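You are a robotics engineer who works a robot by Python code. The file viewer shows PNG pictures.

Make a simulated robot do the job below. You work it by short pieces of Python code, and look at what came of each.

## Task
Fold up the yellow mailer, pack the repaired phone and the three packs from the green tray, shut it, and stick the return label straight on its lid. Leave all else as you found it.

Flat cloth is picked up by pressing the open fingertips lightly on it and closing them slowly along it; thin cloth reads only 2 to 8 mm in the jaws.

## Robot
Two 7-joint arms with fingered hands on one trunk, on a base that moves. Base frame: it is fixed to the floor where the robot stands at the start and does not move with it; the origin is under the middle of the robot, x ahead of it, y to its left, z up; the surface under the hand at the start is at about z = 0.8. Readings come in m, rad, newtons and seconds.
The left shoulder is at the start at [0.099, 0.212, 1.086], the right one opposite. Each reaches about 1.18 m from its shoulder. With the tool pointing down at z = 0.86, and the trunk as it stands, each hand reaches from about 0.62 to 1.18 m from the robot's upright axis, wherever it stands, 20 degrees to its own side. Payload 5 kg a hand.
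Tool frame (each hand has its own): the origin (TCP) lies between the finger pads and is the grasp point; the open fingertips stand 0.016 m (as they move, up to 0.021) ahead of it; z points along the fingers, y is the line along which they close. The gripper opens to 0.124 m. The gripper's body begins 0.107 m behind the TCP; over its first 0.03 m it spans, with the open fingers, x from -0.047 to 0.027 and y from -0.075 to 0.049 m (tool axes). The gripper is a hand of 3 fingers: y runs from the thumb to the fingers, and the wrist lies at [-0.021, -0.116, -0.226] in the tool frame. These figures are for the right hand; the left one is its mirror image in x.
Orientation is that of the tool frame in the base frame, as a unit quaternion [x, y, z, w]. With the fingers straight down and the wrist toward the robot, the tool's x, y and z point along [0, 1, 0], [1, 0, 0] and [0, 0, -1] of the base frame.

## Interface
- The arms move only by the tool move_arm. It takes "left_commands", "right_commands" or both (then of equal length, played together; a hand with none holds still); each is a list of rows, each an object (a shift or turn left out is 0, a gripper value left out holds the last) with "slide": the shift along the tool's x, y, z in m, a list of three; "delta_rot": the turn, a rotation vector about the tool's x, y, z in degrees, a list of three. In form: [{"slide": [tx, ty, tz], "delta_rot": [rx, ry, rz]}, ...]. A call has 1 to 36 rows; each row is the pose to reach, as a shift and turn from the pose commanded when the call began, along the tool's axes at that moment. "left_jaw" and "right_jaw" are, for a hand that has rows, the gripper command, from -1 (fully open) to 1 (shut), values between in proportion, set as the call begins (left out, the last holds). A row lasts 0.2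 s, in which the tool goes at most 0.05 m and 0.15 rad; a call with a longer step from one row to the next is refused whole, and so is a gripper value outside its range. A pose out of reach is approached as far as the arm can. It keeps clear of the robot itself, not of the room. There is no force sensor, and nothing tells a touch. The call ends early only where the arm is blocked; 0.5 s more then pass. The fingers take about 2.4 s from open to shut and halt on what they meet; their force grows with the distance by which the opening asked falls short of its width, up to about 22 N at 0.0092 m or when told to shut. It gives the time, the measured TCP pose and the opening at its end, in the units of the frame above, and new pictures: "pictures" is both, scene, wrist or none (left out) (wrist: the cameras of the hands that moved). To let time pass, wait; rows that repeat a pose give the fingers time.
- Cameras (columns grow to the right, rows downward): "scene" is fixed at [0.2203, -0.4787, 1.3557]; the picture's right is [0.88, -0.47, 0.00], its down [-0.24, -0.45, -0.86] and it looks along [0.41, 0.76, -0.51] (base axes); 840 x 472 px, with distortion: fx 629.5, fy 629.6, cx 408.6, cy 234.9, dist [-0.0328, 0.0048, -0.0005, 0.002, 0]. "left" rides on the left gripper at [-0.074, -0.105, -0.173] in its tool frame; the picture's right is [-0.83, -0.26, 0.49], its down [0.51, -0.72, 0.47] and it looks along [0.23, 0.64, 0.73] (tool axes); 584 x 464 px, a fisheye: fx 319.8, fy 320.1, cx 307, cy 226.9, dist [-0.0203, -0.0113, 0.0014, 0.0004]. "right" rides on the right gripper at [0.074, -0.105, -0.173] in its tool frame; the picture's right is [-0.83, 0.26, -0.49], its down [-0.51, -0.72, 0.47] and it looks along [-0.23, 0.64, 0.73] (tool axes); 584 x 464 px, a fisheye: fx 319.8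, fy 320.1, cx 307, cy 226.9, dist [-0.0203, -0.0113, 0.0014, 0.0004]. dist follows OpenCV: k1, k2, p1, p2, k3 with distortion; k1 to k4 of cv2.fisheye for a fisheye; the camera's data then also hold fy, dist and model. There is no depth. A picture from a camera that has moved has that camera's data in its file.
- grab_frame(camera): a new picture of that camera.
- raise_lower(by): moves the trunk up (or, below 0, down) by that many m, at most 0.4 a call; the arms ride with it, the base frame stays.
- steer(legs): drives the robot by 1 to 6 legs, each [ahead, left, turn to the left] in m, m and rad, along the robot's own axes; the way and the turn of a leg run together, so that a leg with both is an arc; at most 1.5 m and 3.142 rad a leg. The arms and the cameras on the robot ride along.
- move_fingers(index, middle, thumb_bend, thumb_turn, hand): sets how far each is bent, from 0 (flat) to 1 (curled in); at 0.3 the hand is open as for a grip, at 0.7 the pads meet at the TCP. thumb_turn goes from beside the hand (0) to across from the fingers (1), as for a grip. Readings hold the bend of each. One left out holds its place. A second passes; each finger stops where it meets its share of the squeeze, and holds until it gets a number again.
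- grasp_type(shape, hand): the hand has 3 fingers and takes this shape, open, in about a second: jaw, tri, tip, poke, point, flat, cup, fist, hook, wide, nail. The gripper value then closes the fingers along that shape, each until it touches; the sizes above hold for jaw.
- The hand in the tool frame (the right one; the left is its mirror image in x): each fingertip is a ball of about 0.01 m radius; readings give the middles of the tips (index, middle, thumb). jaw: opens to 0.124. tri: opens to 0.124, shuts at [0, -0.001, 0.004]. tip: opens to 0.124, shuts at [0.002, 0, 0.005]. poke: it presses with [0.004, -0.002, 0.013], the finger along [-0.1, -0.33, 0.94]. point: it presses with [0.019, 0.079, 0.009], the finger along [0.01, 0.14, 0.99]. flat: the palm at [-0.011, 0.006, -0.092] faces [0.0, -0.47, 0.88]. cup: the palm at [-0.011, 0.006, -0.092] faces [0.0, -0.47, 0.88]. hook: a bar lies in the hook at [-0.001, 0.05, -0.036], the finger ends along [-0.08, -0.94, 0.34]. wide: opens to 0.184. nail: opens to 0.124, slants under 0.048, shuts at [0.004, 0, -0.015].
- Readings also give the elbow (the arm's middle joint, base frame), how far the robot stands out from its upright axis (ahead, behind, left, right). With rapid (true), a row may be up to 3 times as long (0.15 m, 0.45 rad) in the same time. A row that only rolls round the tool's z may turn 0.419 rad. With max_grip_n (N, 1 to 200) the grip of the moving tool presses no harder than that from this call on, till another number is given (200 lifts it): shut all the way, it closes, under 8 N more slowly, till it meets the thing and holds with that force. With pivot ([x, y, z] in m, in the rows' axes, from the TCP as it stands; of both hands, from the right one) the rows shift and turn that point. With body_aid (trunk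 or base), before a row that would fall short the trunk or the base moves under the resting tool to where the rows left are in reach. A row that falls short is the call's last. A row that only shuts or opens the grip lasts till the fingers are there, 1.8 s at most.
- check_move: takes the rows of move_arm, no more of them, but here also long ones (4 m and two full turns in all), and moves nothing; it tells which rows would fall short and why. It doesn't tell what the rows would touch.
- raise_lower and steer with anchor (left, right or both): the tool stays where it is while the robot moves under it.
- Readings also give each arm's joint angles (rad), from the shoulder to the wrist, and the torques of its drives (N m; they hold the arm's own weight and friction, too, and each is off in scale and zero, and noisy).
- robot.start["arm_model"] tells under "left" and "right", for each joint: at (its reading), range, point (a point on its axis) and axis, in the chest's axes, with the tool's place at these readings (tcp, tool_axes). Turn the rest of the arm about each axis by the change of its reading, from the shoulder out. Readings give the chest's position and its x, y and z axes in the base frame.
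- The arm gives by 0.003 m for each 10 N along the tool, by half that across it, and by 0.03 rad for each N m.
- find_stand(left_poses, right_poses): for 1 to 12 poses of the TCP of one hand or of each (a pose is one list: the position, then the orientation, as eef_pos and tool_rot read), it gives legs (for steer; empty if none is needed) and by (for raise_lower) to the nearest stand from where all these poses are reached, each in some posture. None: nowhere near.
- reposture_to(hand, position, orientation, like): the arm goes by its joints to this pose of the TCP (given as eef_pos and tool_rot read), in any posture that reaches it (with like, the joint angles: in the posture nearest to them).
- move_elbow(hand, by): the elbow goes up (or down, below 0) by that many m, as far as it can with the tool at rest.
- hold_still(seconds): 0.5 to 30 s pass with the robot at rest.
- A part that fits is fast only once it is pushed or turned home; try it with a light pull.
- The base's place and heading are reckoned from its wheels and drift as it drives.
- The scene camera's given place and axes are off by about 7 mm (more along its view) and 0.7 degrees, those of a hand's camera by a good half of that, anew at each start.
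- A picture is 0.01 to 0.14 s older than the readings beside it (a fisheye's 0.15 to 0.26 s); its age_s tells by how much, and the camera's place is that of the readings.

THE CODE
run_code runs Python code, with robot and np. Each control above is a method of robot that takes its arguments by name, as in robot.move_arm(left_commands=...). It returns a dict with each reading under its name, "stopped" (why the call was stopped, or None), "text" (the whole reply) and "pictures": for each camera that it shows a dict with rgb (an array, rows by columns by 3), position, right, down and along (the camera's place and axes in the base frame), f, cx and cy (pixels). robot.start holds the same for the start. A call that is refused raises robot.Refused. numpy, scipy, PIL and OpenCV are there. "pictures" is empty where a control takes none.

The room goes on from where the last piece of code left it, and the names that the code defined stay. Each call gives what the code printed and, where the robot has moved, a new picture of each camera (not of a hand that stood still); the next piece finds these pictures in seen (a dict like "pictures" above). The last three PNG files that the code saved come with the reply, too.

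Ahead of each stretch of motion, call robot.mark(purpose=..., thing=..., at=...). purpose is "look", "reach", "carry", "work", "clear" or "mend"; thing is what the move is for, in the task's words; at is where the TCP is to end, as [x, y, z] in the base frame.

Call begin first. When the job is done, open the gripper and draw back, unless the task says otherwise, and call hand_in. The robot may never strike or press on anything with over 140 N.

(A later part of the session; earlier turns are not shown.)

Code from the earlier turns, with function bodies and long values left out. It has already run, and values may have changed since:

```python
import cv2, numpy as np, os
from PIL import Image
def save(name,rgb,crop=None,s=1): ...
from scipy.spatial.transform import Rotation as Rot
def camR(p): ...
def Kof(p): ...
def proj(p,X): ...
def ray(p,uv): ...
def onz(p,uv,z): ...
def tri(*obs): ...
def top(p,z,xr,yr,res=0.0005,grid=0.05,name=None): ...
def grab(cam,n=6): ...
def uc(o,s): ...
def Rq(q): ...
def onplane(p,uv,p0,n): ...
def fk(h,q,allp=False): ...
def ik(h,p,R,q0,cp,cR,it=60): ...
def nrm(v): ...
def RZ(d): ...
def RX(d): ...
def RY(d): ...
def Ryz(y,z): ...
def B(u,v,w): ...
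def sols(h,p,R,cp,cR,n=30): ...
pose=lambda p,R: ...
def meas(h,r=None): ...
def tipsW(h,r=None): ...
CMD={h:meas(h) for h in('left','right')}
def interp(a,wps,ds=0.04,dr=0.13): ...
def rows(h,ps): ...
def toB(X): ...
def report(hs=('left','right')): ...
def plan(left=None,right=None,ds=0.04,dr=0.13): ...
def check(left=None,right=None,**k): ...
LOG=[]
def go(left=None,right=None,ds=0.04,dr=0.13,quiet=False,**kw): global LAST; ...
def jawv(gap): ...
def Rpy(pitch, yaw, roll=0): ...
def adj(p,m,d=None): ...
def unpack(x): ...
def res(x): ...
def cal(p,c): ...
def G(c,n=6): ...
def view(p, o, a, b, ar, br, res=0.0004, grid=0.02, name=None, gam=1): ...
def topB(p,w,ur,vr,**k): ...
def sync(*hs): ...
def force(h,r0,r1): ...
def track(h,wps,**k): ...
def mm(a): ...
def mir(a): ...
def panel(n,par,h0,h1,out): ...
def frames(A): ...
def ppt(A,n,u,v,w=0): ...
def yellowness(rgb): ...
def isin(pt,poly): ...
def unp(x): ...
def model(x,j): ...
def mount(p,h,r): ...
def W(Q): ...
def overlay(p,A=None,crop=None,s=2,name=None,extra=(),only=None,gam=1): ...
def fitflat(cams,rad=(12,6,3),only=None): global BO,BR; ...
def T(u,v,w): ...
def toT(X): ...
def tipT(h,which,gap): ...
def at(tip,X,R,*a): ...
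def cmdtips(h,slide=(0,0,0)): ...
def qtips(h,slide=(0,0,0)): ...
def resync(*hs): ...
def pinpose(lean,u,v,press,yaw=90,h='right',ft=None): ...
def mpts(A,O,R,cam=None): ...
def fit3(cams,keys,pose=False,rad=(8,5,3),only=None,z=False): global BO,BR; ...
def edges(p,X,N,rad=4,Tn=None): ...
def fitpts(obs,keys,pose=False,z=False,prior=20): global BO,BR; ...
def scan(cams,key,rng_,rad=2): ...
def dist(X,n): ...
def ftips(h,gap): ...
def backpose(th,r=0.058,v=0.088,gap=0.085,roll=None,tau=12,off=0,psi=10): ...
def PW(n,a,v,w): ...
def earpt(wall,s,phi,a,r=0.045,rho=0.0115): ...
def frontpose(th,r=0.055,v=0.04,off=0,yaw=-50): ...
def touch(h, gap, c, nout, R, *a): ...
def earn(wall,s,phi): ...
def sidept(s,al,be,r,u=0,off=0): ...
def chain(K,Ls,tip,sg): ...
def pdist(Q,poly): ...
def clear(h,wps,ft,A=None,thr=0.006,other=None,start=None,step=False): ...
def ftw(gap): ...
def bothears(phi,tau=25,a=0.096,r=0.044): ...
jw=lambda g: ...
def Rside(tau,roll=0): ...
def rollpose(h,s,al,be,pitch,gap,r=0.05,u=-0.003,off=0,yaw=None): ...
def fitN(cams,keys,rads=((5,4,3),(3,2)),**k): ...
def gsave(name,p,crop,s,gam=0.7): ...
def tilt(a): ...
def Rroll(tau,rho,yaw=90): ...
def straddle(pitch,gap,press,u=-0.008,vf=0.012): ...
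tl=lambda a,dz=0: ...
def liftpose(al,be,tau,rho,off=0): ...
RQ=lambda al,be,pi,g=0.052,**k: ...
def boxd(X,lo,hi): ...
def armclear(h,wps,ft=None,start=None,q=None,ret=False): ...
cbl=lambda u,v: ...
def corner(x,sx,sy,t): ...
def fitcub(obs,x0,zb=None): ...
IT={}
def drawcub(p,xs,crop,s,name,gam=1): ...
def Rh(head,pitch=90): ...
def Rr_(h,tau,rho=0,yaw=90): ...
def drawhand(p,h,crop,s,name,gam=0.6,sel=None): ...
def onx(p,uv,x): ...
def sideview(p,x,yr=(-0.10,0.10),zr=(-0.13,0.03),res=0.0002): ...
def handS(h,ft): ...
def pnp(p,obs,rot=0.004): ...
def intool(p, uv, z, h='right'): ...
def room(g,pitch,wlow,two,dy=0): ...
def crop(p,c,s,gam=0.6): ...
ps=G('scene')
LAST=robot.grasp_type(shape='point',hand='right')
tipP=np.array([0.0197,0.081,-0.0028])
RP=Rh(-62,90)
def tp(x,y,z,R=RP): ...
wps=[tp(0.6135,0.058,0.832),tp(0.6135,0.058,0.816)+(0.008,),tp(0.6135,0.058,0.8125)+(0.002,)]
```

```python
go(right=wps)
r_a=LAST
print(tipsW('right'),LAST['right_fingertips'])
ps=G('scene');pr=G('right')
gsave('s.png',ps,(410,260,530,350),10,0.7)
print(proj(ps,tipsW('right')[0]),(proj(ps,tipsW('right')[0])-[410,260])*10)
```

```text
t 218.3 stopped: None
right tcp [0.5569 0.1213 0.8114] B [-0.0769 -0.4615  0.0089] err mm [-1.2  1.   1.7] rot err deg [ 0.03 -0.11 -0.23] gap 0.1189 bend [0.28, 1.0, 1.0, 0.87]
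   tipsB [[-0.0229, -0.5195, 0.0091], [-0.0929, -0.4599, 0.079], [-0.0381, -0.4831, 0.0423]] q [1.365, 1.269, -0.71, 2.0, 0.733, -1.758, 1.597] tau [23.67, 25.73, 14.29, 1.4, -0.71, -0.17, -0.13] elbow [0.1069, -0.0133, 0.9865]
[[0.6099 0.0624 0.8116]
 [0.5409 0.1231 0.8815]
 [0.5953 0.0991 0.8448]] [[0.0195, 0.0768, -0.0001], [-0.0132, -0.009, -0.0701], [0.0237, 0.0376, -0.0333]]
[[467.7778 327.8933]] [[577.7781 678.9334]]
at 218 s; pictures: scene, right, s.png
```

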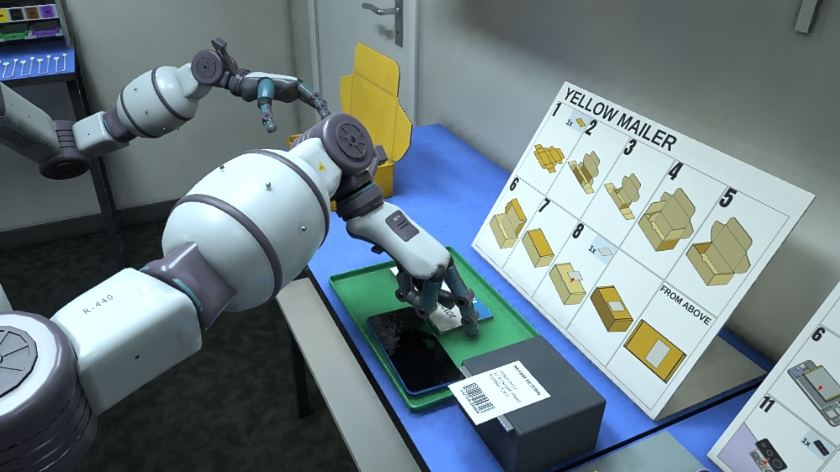

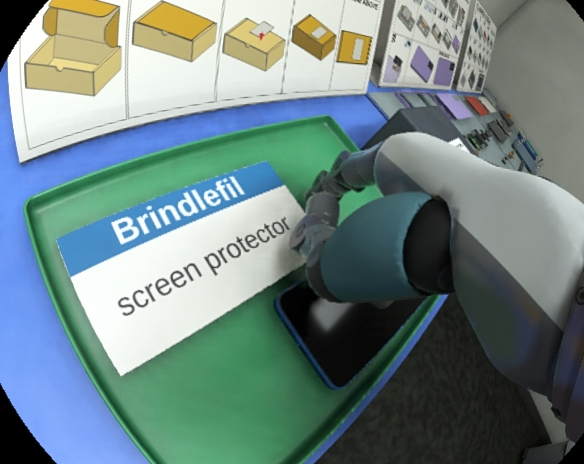

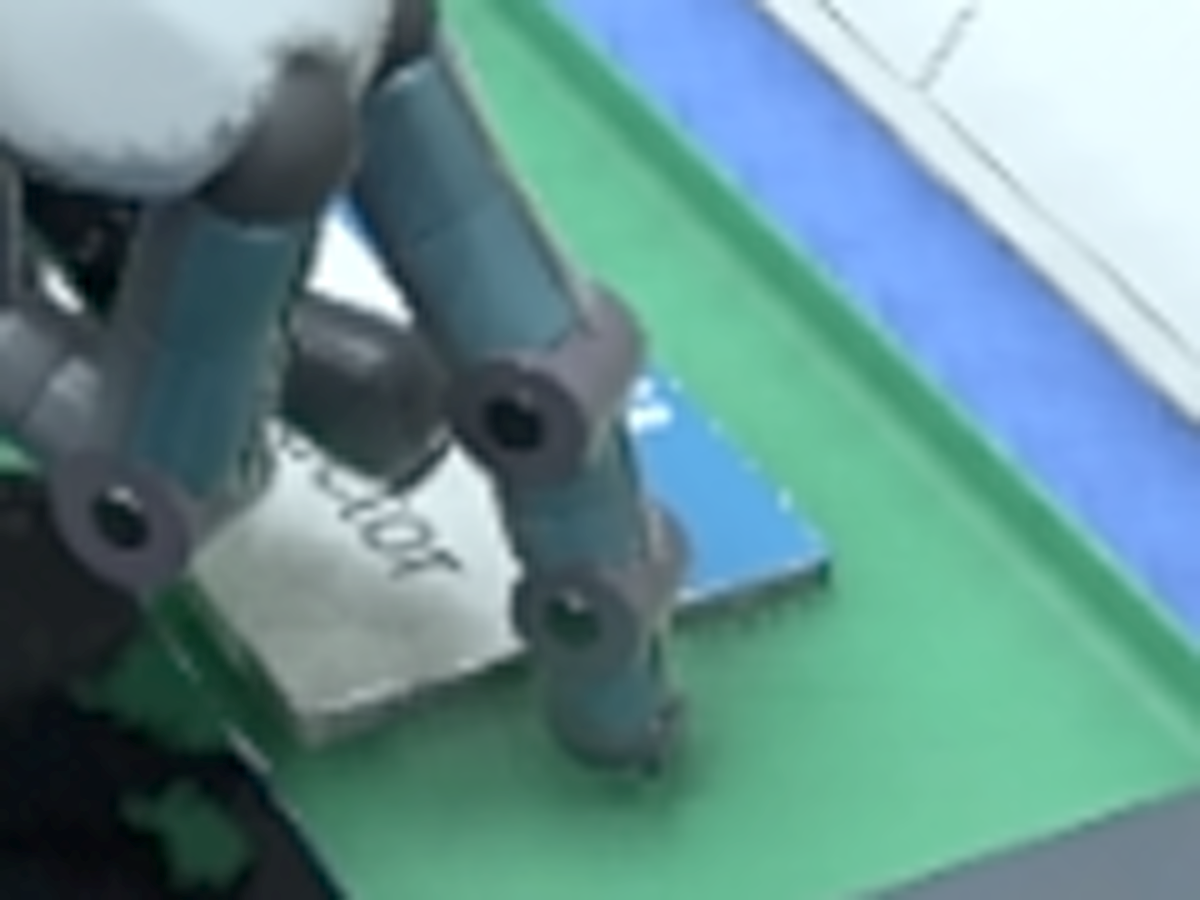

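```python
p0=CMD['right'][0].copy(); ps0=ps; pr0=pr
ey=np.array([0.052,0.9986,0]); ez=np.array([0,0,1.])
robot.mark(purpose='work',thing='screen protector pack',at=(p0+0.0215*ey).round(3).tolist())
wps=[(p0+0.004*ey+0.0011*ez,RP,0.004),(p0+0.015*ey+0.0011*ez,RP,0.004),(p0+0.0215*ey+0.0002*ez,RP,0.0022)]
go(right=wps)
r_b=LAST
print(tipsW('right'),LAST['right_fingertips'],force('right',r_a,r_b))
ps=G('scene');pr=G('right')
gsave('s.png',ps,(410,260,530,350),10,0.7)
a=top(pr0,0.808,(0.47,0.73),(0.0,0.29),0.0005,0.02);b=top(pr,0.808,(0.47,0.73),(0.0,0.29),0.0005,0.02)
Image.fromarray(np.hstack([a,b])).save('t.png')
```

```text
t 220.4 stopped: None
right tcp [0.5595 0.1411 0.8106] B [-0.0746 -0.4416  0.0081] err mm [ 0.3 -0.6  0.7] rot err deg [-0.17 -0.28 -0.23] gap 0.0 bend [0.28, 1.0, 1.0, 0.87]
   tipsB [[-0.0213, -0.5003, 0.008], [-0.0908, -0.4399, 0.0781], [-0.0359, -0.4632, 0.0417]] q [1.377, 1.229, -0.716, 2.018, 0.71, -1.806, 1.616] tau [24.48, 22.23, 13.6, 2.02, -0.17, 0.19, -0.36] elbow [0.1196, -0.0065, 0.9698]
[[0.6118 0.0816 0.8105]
 [0.5433 0.1431 0.8806]
 [0.5978 0.119  0.8442]] [[0.0186, 0.077, 0.0005], [-0.0132, -0.009, -0.0701], [0.0237, 0.0376, -0.0333]] [ 0.6  3.5 -0.4]
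at 220 s; pictures: scene, right, s.png, t.png
```

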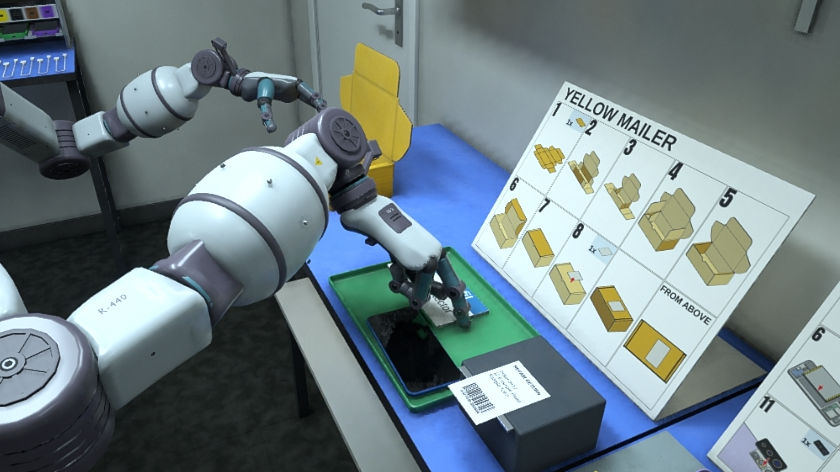

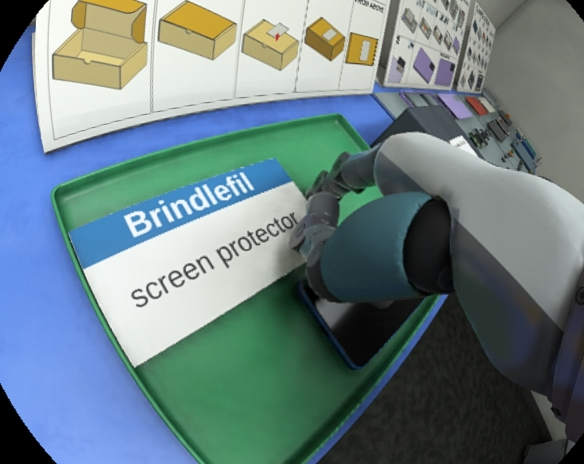

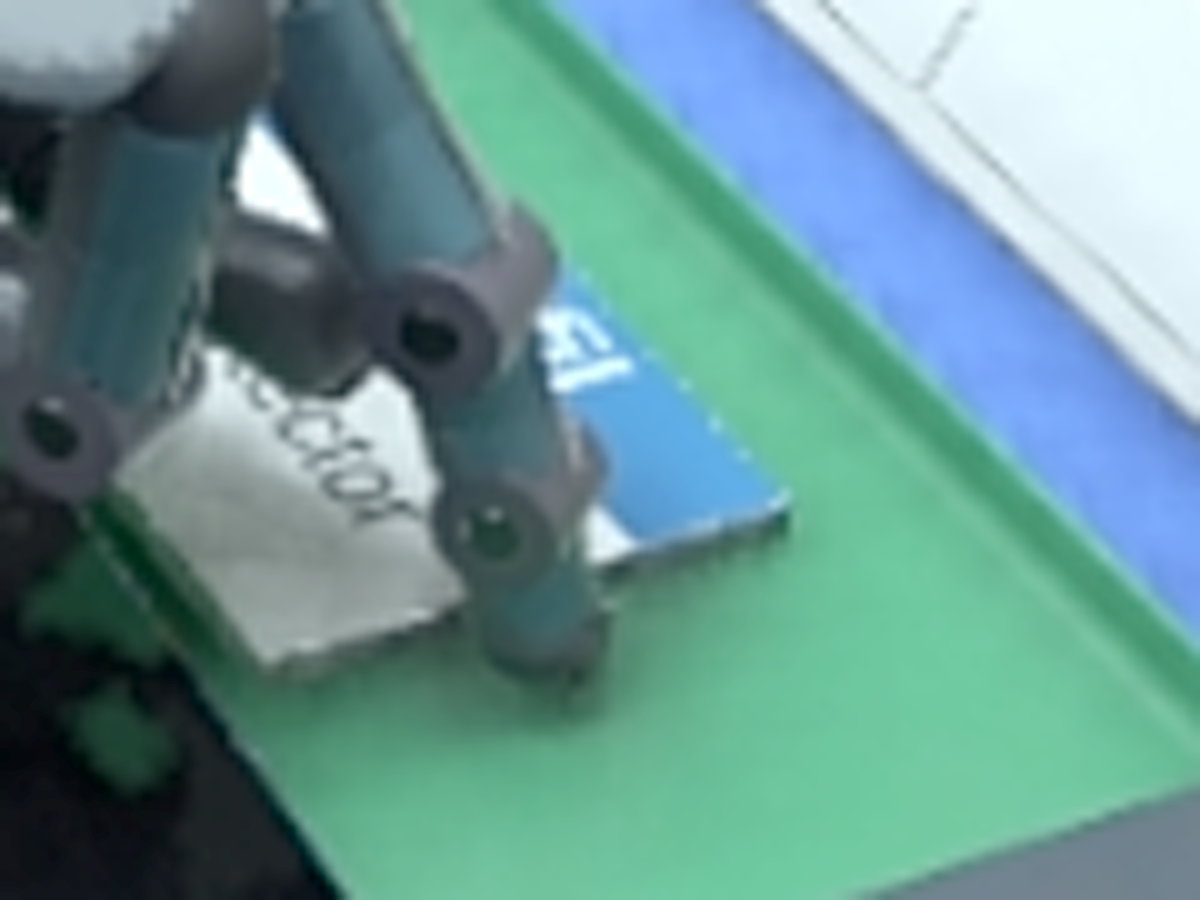

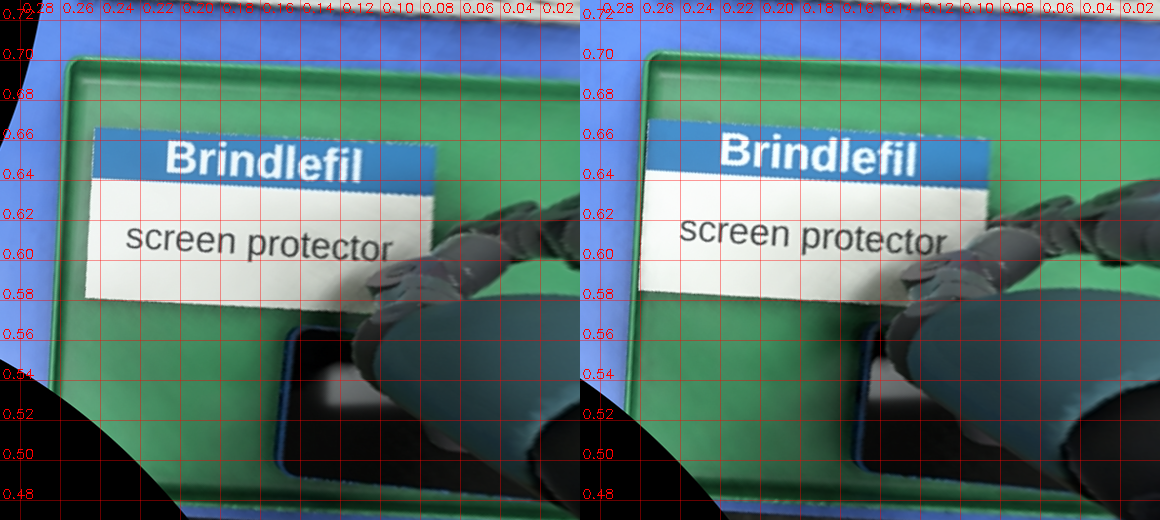

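```python
def shift(pa,pb,c):
    a=cv2.cvtColor(pa['rgb'][c[1]:c[3],c[0]:c[2]],cv2.COLOR_RGB2GRAY).astype(np.float32);b=cv2.cvtColor(pb['rgb'][c[1]:c[3],c[0]:c[2]],cv2.COLOR_RGB2GRAY).astype(np.float32)
    M=np.eye(2,3,dtype=np.float32)
    cc,M=cv2.findTransformECC(a,b,M,cv2.MOTION_TRANSLATION,(3,200,1e-6),None,1)
    m=np.array([(c[0]+c[2])/2,(c[1]+c[3])/2]);return ((onz(pa,m+M[:,2],0.808)-onz(pa,m,0.808))*1000).round(2),round(cc,3)
print('FL',shift(ps0,ps,(320,266,345,290)),'FR',shift(ps0,ps,(400,396,428,418)),'card',shift(ps0,ps,(540,110,700,200)))
a=cv2.resize(ps0['rgb'][250:420,320:560],None,fx=3,fy=3,interpolation=cv2.INTER_CUBIC);b=cv2.resize(ps['rgb'][250:420,320:560],None,fx=3,fy=3,interpolation=cv2.INTER_CUBIC)
Image.fromarray(np.hstack([a,np.clip(128+2*(b.astype(int)-a),0,255).astype(np.uint8)])).save('d.png')
```

```text
FL (array([[-0.1 ,  0.05,  0.  ]]), 0.989) FR (array([[-0.01,  0.08,  0.  ]]), 0.996) card (array([[0., 0., 0.]]), 1.0)
at 220 s; pictures: d.png
```

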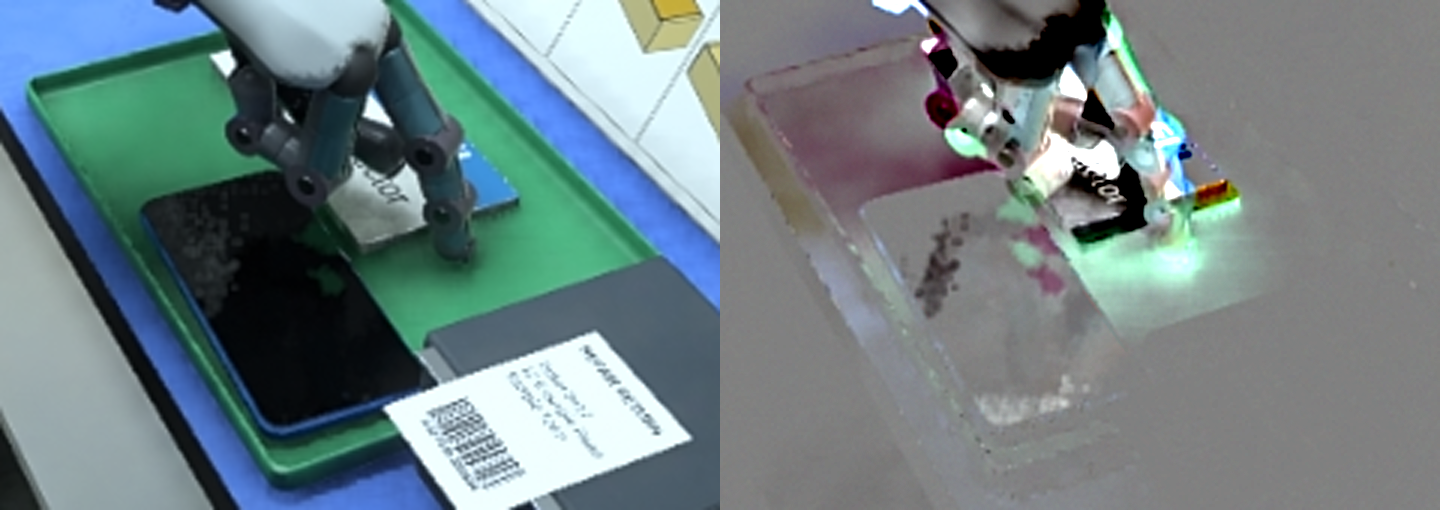

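```python
p1=CMD['right'][0].copy()
robot.mark(purpose='work',thing='screen protector pack',at=(p1+0.0035*ey+0.021*ez).round(3).tolist())
wps=[(p1+0.0015*ey,RP,0.002),(p1+0.002*ey+0.006*ez,RP,0.003),(p1+0.0035*ey+0.021*ez,RP,0.005)]
go(right=wps)
r_c=LAST
print(tipsW('right'),LAST['right_fingertips'],force('right',r_a,r_c))
ps=G('scene');pr=G('right')
print('FL',shift(ps0,ps,(320,266,345,290)),'FR',shift(ps0,ps,(400,396,428,418)))
gsave('s.png',ps,(400,250,520,340),10,0.7)
```

```text
t 222.4 stopped: None
right tcp [0.5586 0.1453 0.8311] B [-0.0755 -0.4374  0.0286] err mm [-0.8  0.1  0.2] rot err deg [0.11 0.03 0.02] gap 0.0 bend [0.28, 1.0, 1.0, 0.87]
   tipsB [[-0.0223, -0.4964, 0.0284], [-0.0914, -0.4361, 0.0987], [-0.0366, -0.459, 0.0618]] q [1.401, 1.223, -0.696, 2.025, 0.733, -1.841, 1.597] tau [25.69, 24.49, 15.22, 1.21, -1.03, -0.1, -0.16] elbow [0.1252, -0.0044, 0.9763]
[[0.6109 0.0856 0.8309]
 [0.5428 0.1469 0.9012]
 [0.5972 0.1232 0.8643]] [[0.0181, 0.0773, 0.0001], [-0.0132, -0.009, -0.0701], [0.0237, 0.0376, -0.0333]] [0.9 0.6 2.1]
FL (array([[-0.95,  3.29,  0.  ]]), 0.931) FR (array([[0.11, 3.08, 0.  ]]), 0.98)
at 222 s; pictures: scene, right, s.png
```

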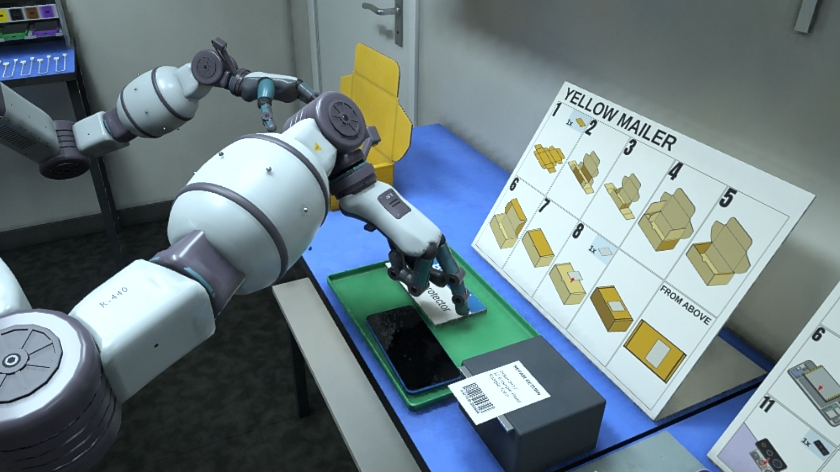

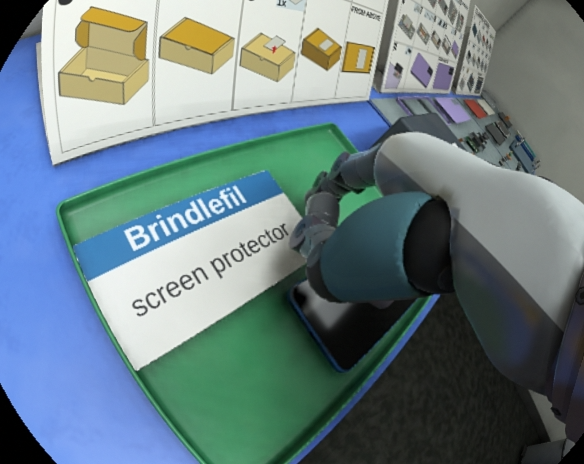

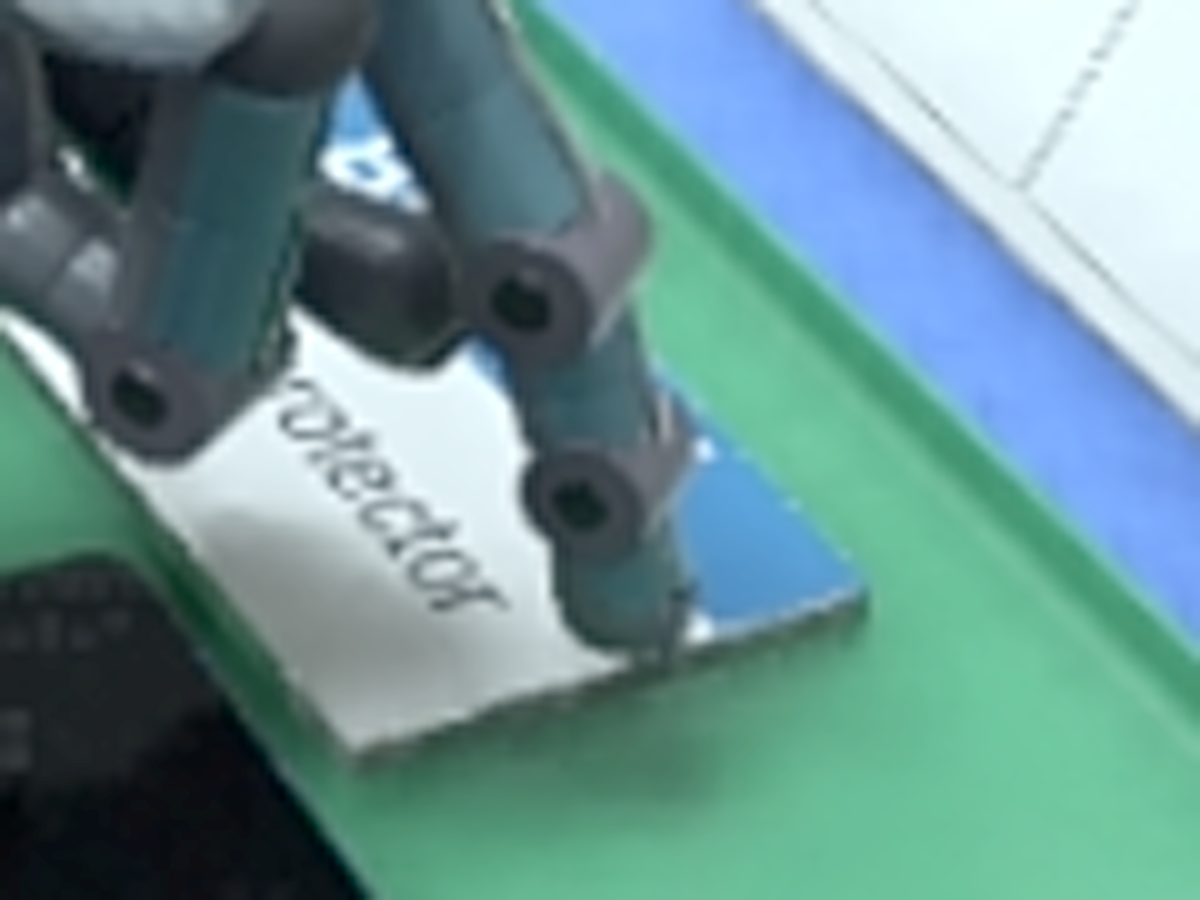

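```python
seen_=set()
for r in LOG:
    for h in ('left','right'):
        g=r[h+'_finger_gap']; ft=np.array(r[h+'_fingertips'])
        if ft[0,1]-ft[2,1]>0.125:
            k=(h,round(g,3))
            if k not in seen_:
                seen_.add(k); print(r['clock'],h,g,r[h+'_bend'],ft.tolist())
print(robot.start.keys())
```

```text
9.4 left 0.1237 [0.3, 0.3, 0.3, 0.97] [[-0.0086, 0.0709, 0.0041], [0.0152, 0.0722, 0.0055], [0.0002, -0.0723, 0.0019]]
19.9 right 0.104 [0.36, 0.36, 0.37, 0.99] [[0.0089, 0.0614, 0.0052], [-0.0162, 0.0625, 0.0051], [-0.0013, -0.0638, 0.0032]]
50.8 right 0.106 [0.36, 0.36, 0.36, 0.99] [[0.0069, 0.0621, 0.0052], [-0.0158, 0.0625, 0.0057], [-0.0025, -0.0645, 0.0032]]
80.2 right 0.1033 [0.36, 0.36, 0.37, 0.98] [[0.0089, 0.0617, 0.0052], [-0.0157, 0.062, 0.0051], [-0.0001, -0.0634, 0.0025]]
89.1 right 0.1046 [0.36, 0.36, 0.36, 0.98] [[0.0089, 0.0617, 0.0052], [-0.0151, 0.0615, 0.0052], [-0.0006, -0.0634, 0.0037]]
112.6 right 0.1832 [0.15, 0.16, 0.0, 1.0] [[0.009, 0.1013, -0.0197], [-0.0159, 0.1032, -0.018], [0.0003, -0.1031, -0.0195]]
114.1 right 0.1837 [0.15, 0.16, 0.0, 1.0] [[0.009, 0.1013, -0.0197], [-0.0159, 0.1032, -0.018], [0.0005, -0.103, -0.0193]]
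115.6 right 0.1574 [0.21, 0.27, 0.0, 1.0] [[0.0077, 0.0923, -0.0122], [-0.0155, 0.0788, 0.0013], [0.0001, -0.0865, -0.0064]]
116.7 right 0.1508 [0.26, 0.31, 0.09, 0.99] [[0.0094, 0.0841, -0.0048], [-0.0157, 0.0715, 0.0027], [-0.0039, -0.0804, -0.0029]]
129.4 right 0.1453 [0.28, 0.27, 0.03, 1.0] [[0.008, 0.0795, -0.001], [-0.0154, 0.0778, 0.0007], [-0.0001, -0.0823, -0.0035]]
133.2 right 0.1325 [0.29, 0.3, 0.17, 0.97] [[0.008, 0.074, 0.0029], [-0.0141, 0.0707, 0.0048], [-0.001, -0.0785, -0.0017]]
140.1 right 0.1324 [0.3, 0.3, 0.19, 0.97] [[0.0091, 0.0726, 0.0025], [-0.0141, 0.0707, 0.0048], [-0.0002, -0.0787, -0.0021]]
145.0 right 0.1306 [0.3, 0.3, 0.38, 0.98] [[0.0083, 0.0732, 0.0027], [-0.0149, 0.0714, 0.0057], [0.0, -0.0783, -0.0006]]
146.9 right 0.16 [0.22, 0.22, 0.0, 1.0] [[0.0072, 0.0898, -0.0094], [-0.0148, 0.0901, -0.0066], [0.0005, -0.0912, -0.0079]]
203.8 right 0.1175 [0.3, 0.92, 0.34, 0.98] [[0.0014, 0.071, 0.0032], [-0.0126, -0.0037, -0.054], [0.0003, -0.0702, 0.0032]]
dict_keys(['stopped', 'text', 'clock', 'left_eef_pos', 'left_tool_rot', 'left_finger_gap', 'left_shape', 'left_bend', 'left_fingertips', 'left_joint angles', 'left_joint torques', 'left_elbow', 'right_eef_pos', 'right_tool_rot', 'right_finger_gap', 'right_shape', 'right_bend', 'right_fingertips', 'right_joint angles', 'right_joint torques', 'right_elbow', 'trunk travel left (down, up)', 'robot x, y, heading', 'stands out', 'chest position', 'chest axes', 'pictures', 'arm_model'])
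at 222 s; pictures: none, as the robot has not moved
```

```python
tipP=np.array([0.0186,0.077,0.0003])
e=tp(0.6205,0.103,0.8160)
robot.mark(purpose='mend',thing='screen protector pack',at=e[0].round(3).tolist())
wps=[tp(0.622,0.135,0.826)+(0.03,),tp(0.622,0.136,0.8158)+(0.004,),tp(0.6203,0.104,0.8158)+(0.008,)]
ps0=ps;pr0=pr
go(right=wps)
r_d=LAST
print(tipsW('right'),LAST['right_fingertips'],force('right',r_c,r_d))
ps=G('scene');pr=G('right')
print('FL',shift(ps0,ps,(320,266,345,290)),'FR',shift(ps0,ps,(400,396,428,418)))
a=top(pr0,0.807,(0.47,0.73),(0.0,0.29),0.0005,0.02);b=top(pr,0.807,(0.47,0.73),(0.0,0.29),0.0005,0.02)
Image.fromarray(np.hstack([a,b])).save('t.png')
```

```text
t 224.9 stopped: None
right tcp [0.5679 0.1616 0.8173] B [-0.0665 -0.421   0.0148] err mm [ 0.2 -1.7  1.2] rot err deg [-0.17 -0.28  0.02] gap 0.0 bend [0.28, 1.0, 1.0, 0.87]
   tipsB [[-0.0113, -0.4798, 0.0158], [-0.0827, -0.4193, 0.0848], [-0.0277, -0.4424, 0.0484]] q [1.408, 1.18, -0.723, 2.018, 0.693, -1.855, 1.614] tau [24.49, 23.13, 13.5, 1.19, -0.54, -0.44, -0.18] elbow [0.1383, 0.0033, 0.9607]
[[0.6222 0.1019 0.8183]
 [0.5517 0.1635 0.8873]
 [0.6063 0.1396 0.8509]] [[0.0199, 0.0782, -0.0006], [-0.0132, -0.009, -0.0701], [0.0237, 0.0376, -0.0333]] [-1.2  0.8 -2.2]
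FL (array([[-0.12, -0.21,  0.  ]]), 0.985) FR (array([[-0., -0.,  0.]]), 0.997)
at 225 s; pictures: scene, right, t.png
```

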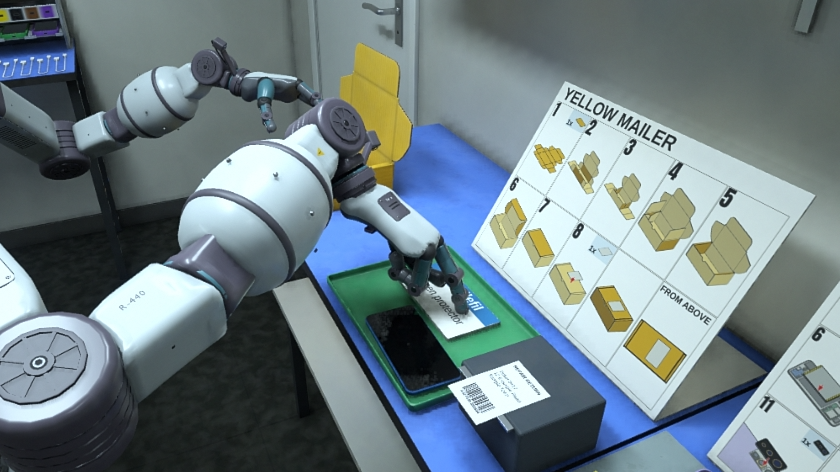

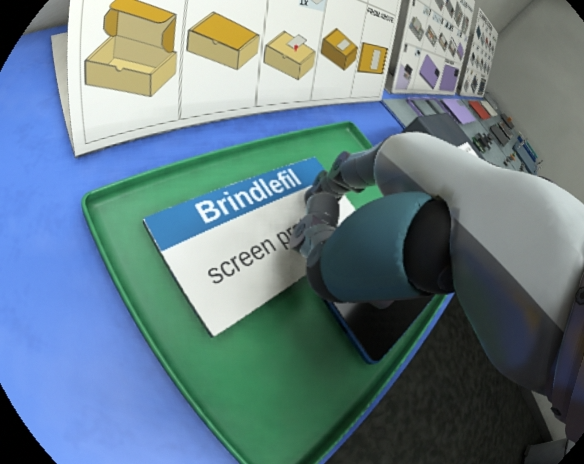

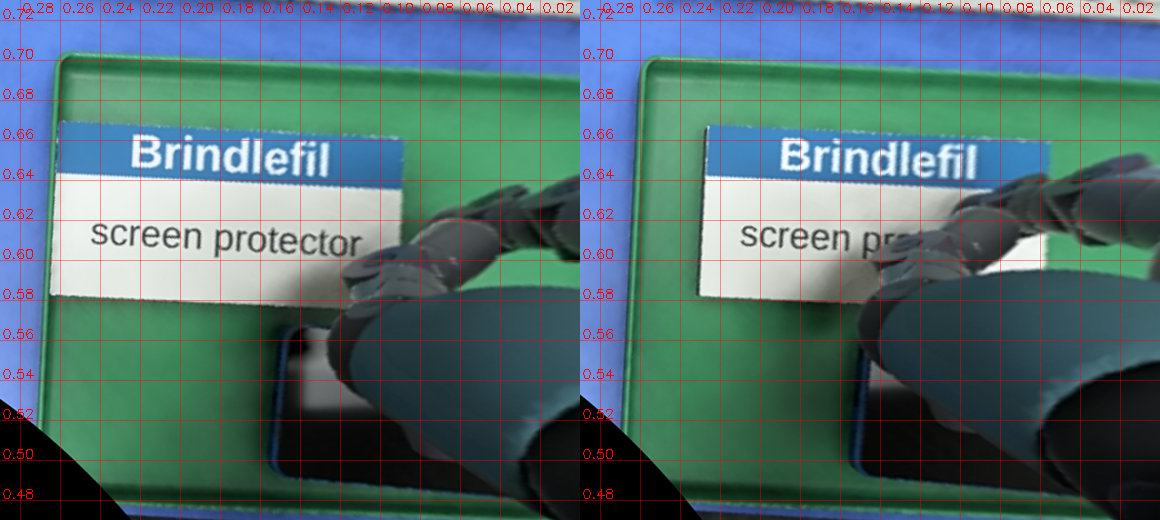

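```python
def RW(hd,roll=-4): return Rh(hd,90)@Rot.from_euler('y',roll,degrees=True).as_matrix()
c=np.array([0.6208,0.1428,0.])
pc=CMD['right'][0]
wps=[(pc+[0,0,0.012],RP,0.012),(np.array([0.585,0.155,0.85]),Rh(-30)),(np.array([0.607,0.148,0.853]),Rh(30)),(np.array([0.6155,0.1428,0.85]),RW(87.3))]
track('right',wps+[(np.array([0.6195,0.1428,0.7975]),RW(87.3)),(np.array([0.553,0.11,0.81]),RW(87.3))])
check(right=wps)
armclear('right',wps,np.array(LAST['right_fingertips']))
ftW=np.array([[0.009,0.1013,-0.0197],[-0.0159,0.1032,-0.018],[0.0003,-0.1031,-0.0195]])
armclear('right',[(np.array([0.6195,0.1428,0.7975]),RW(87.3)),(np.array([0.553,0.11,0.81]),RW(87.3))],ftW,start=wps[-1],q=armclear('right',wps,ret=True))
```

```text
right q [ 1.43  1.18 -0.71  2.02  0.71 -1.88  1.6 ] err 0.0000 margin 0.13 elbow [0.142 0.003 0.963] wrist [0.494 0.255 1.054]
right q [ 1.4   1.32 -0.68  2.01  0.87 -1.45  1.11] err 0.0000 margin 0.50 elbow [ 0.094 -0.022  1.006] wrist [0.474 0.194 1.076]
right q [ 1.4   1.33 -0.65  1.73  1.57 -1.11 -0.25] err 0.0000 margin 0.79 elbow [ 0.09  -0.024  1.012] wrist [0.517 0.072 1.078]
right q [ 1.57  1.1  -0.65  1.36  1.85 -1.65 -1.34] err 0.0000 margin 0.36 elbow [0.185 0.021 0.971] wrist [0.616 0.027 1.076]
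right q [ 1.51  1.08 -0.66  1.34  1.84 -1.59 -1.4 ] err 0.0000 margin 0.42 elbow [0.182 0.024 0.954] wrist [0.62  0.027 1.024]
right q [ 1.38  1.25 -0.61  1.48  1.95 -1.54 -1.42] err 0.0000 margin 0.46 elbow [ 0.113 -0.012  0.984] wrist [ 0.553 -0.006  1.036]
23 rows: every row is in reach
right fingertips at the last pose, as now bent (base frame): [[0.6, 0.221, 0.849], [0.624, 0.133, 0.921], [0.592, 0.182, 0.881]]
right {'tray': (1, 'indextip', 0), 'printer': (85, 'arm', 28), 'card': (58, 'index2', 12), 'pack': (20, 'indextip', 28), 'table': (18, 'indextip', 0)} margin 0.13 err 0.0000 q [ 1.57  1.1  -0.65  1.36  1.85 -1.65 -1.34]
right {'tray': (140, 'arm', 28), 'printer': (85, 'arm', 28), 'card': (75, 'arm', 28), 'pack': (149, 'arm', 0), 'table': (151, 'arm', 28)} margin 0.13 err 0.0000 q [ 1.57  1.1  -0.65  1.36  1.85 -1.65 -1.34]
right {'tray': (-10, 'indextip', 2), 'printer': (35, 'thumbtip', 6), 'card': (70, 'arm', 2), 'pack': (-10, 'indextip', 4), 'table': (6, 'indextip', 2)} margin 0.38 err 0.0000 q [ 1.38  1.25 -0.61  1.48  1.95 -1.55 -1.42]
at 225 s; pictures: scene
```

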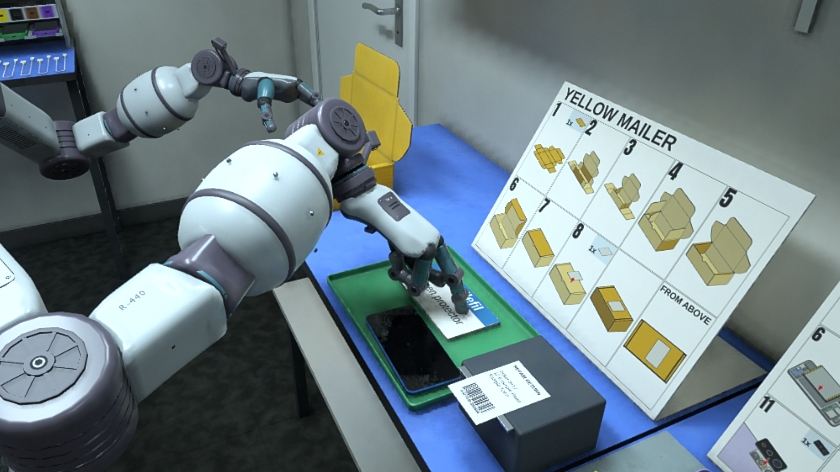

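```python
robot.mark(purpose='reach',thing='screen protector pack',at=[0.619,0.143,0.798])
wps[-1]=(np.array([0.617,0.1428,0.843]),RW(87.3))
go(right=wps,dr=0.145,quiet=True)
LAST=robot.grasp_type(shape='wide',hand='right')
report(['right']); print(LAST['right_fingertips'])
ps=G('scene');pr=G('right')
IT['prot']=np.array([0.6208,0.1428,-2.7,0.085,0.170,0.808,0.802])
IT['phone']=np.array([0.527,0.072,-5.8,0.075,0.158,0.8105,0.802])
drawcub(pr,[IT['prot'],IT['phone']],(100,130,520,464),3,'r.png',0.9)
drawcub(ps,[IT['prot'],IT['phone']],(320,240,560,420),5,'s.png',0.9)
```

```text
t 230.3 stopped: None
right tcp [0.6174 0.1428 0.8421] B [-0.0167 -0.439   0.0396] err mm [ 0.4  0.  -0.9] rot err deg [-0.03 -0.01  0.18] gap 0.1578 bend [0.15, 0.18, 0.0, 0.8]
   tipsB [[-0.0247, -0.3388, 0.0572], [0.0003, -0.3425, 0.0564], [-0.0257, -0.5302, 0.0487]] q [1.573, 1.096, -0.661, 1.358, 1.854, -1.641, -1.351] tau [32.91, 22.9, 14.48, 4.22, 1.44, 0.01, -0.16] elbow [0.1871, 0.0205, 0.9703]
[[0.0096, 0.0999, -0.0184], [-0.0154, 0.097, -0.0158], [0.0058, -0.0914, -0.0095]]
at 231 s; pictures: scene, right, r.png, s.png
```

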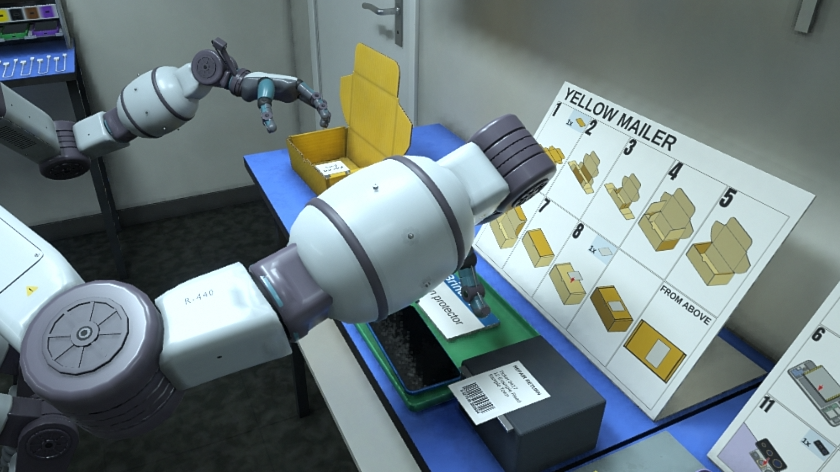

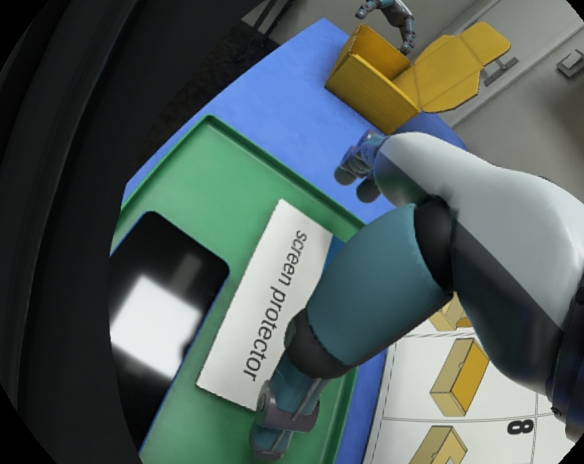

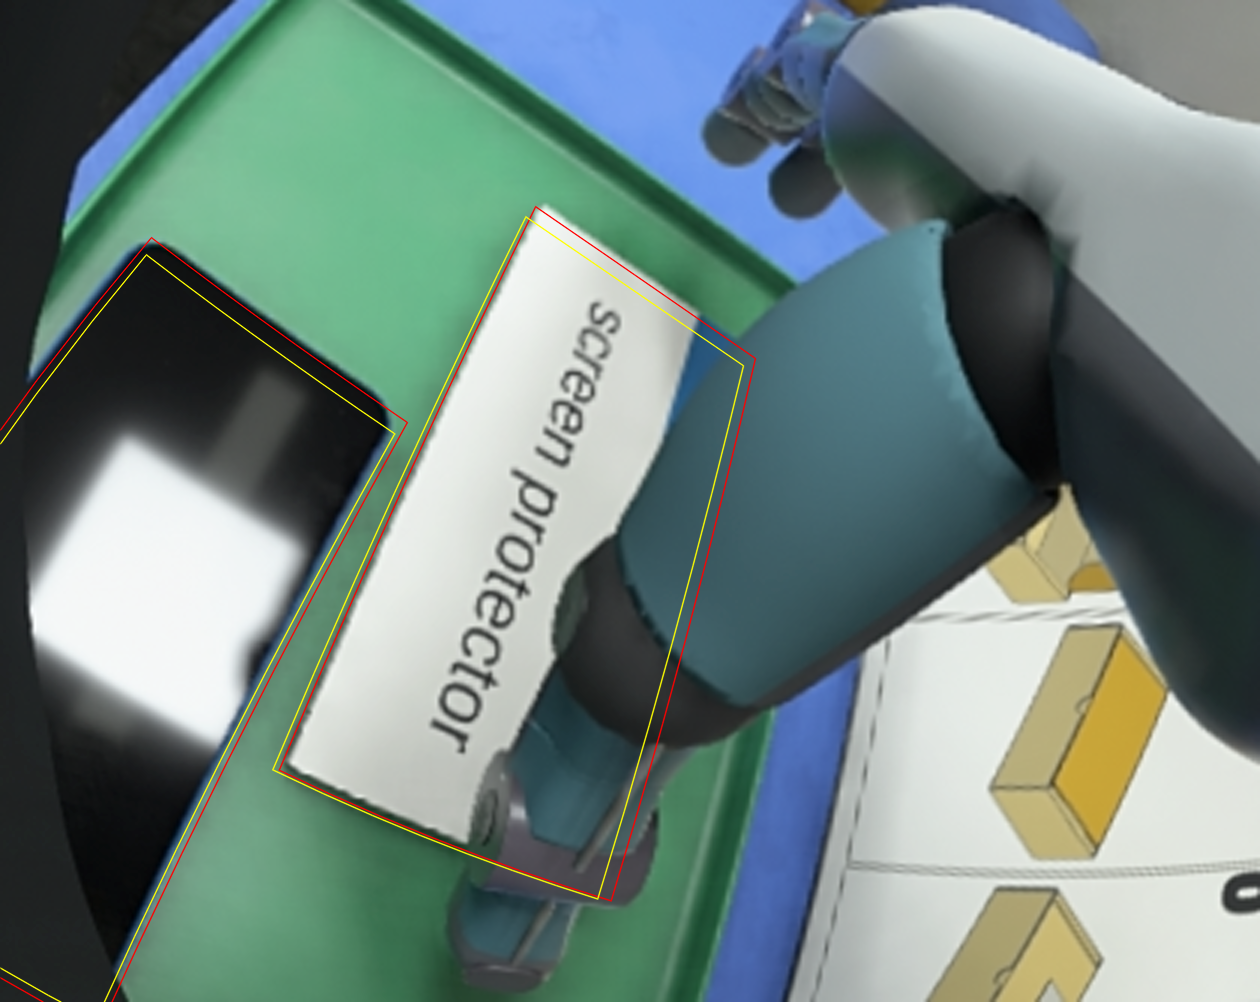

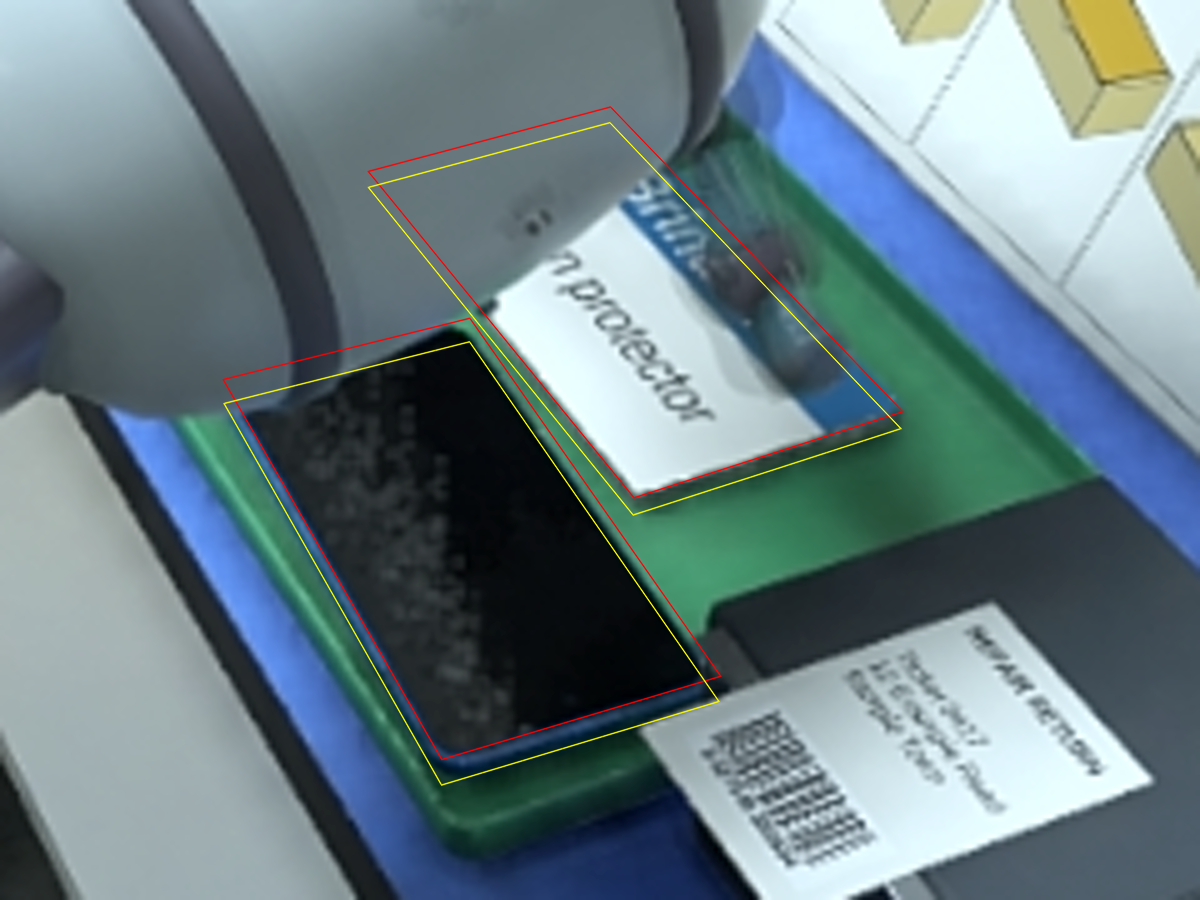

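```python
RG=RW(87.3)
pg=np.array([0.6205,0.1433,0.7972])
go(right=[(pg+[0,0,0.012],RG,0.018),(pg,RG,0.005)],right_jaw=jw(0.179))
r_e=LAST
print(tipsW('right'),LAST['right_fingertips'])
ps=G('scene');pr=G('right')
drawhand(pr,'right',(100,130,520,464),3,'r.png',0.8)
gsave('s.png',ps,(420,280,520,355),10,0.7)
```

```text
t 232.0 stopped: None
right tcp [0.6204 0.1437 0.7991] B [-0.0137 -0.4381 -0.0034] err mm [-0.1  0.4  1.9] rot err deg [ 0.09 -0.02  0.18] gap 0.1795 bend [0.16, 0.17, 0.0, 1.0]
   tipsB [[-0.0206, -0.3399, 0.0131], [0.0046, -0.3396, 0.0135], [-0.0171, -0.5378, 0.0139]] q [1.513, 1.082, -0.66, 1.34, 1.836, -1.592, -1.396] tau [31.55, 23.5, 14.58, 4.1, 1.32, -0.1, -0.21] elbow [0.1839, 0.0241, 0.9527]
[[0.615  0.242  0.8156]
 [0.6403 0.2419 0.816 ]
 [0.6155 0.044  0.8164]] [[0.0085, 0.098, -0.017], [-0.0167, 0.099, -0.0156], [-0.0007, -0.0998, -0.0174]]
at 232 s; pictures: scene, right, r.png, s.png
```

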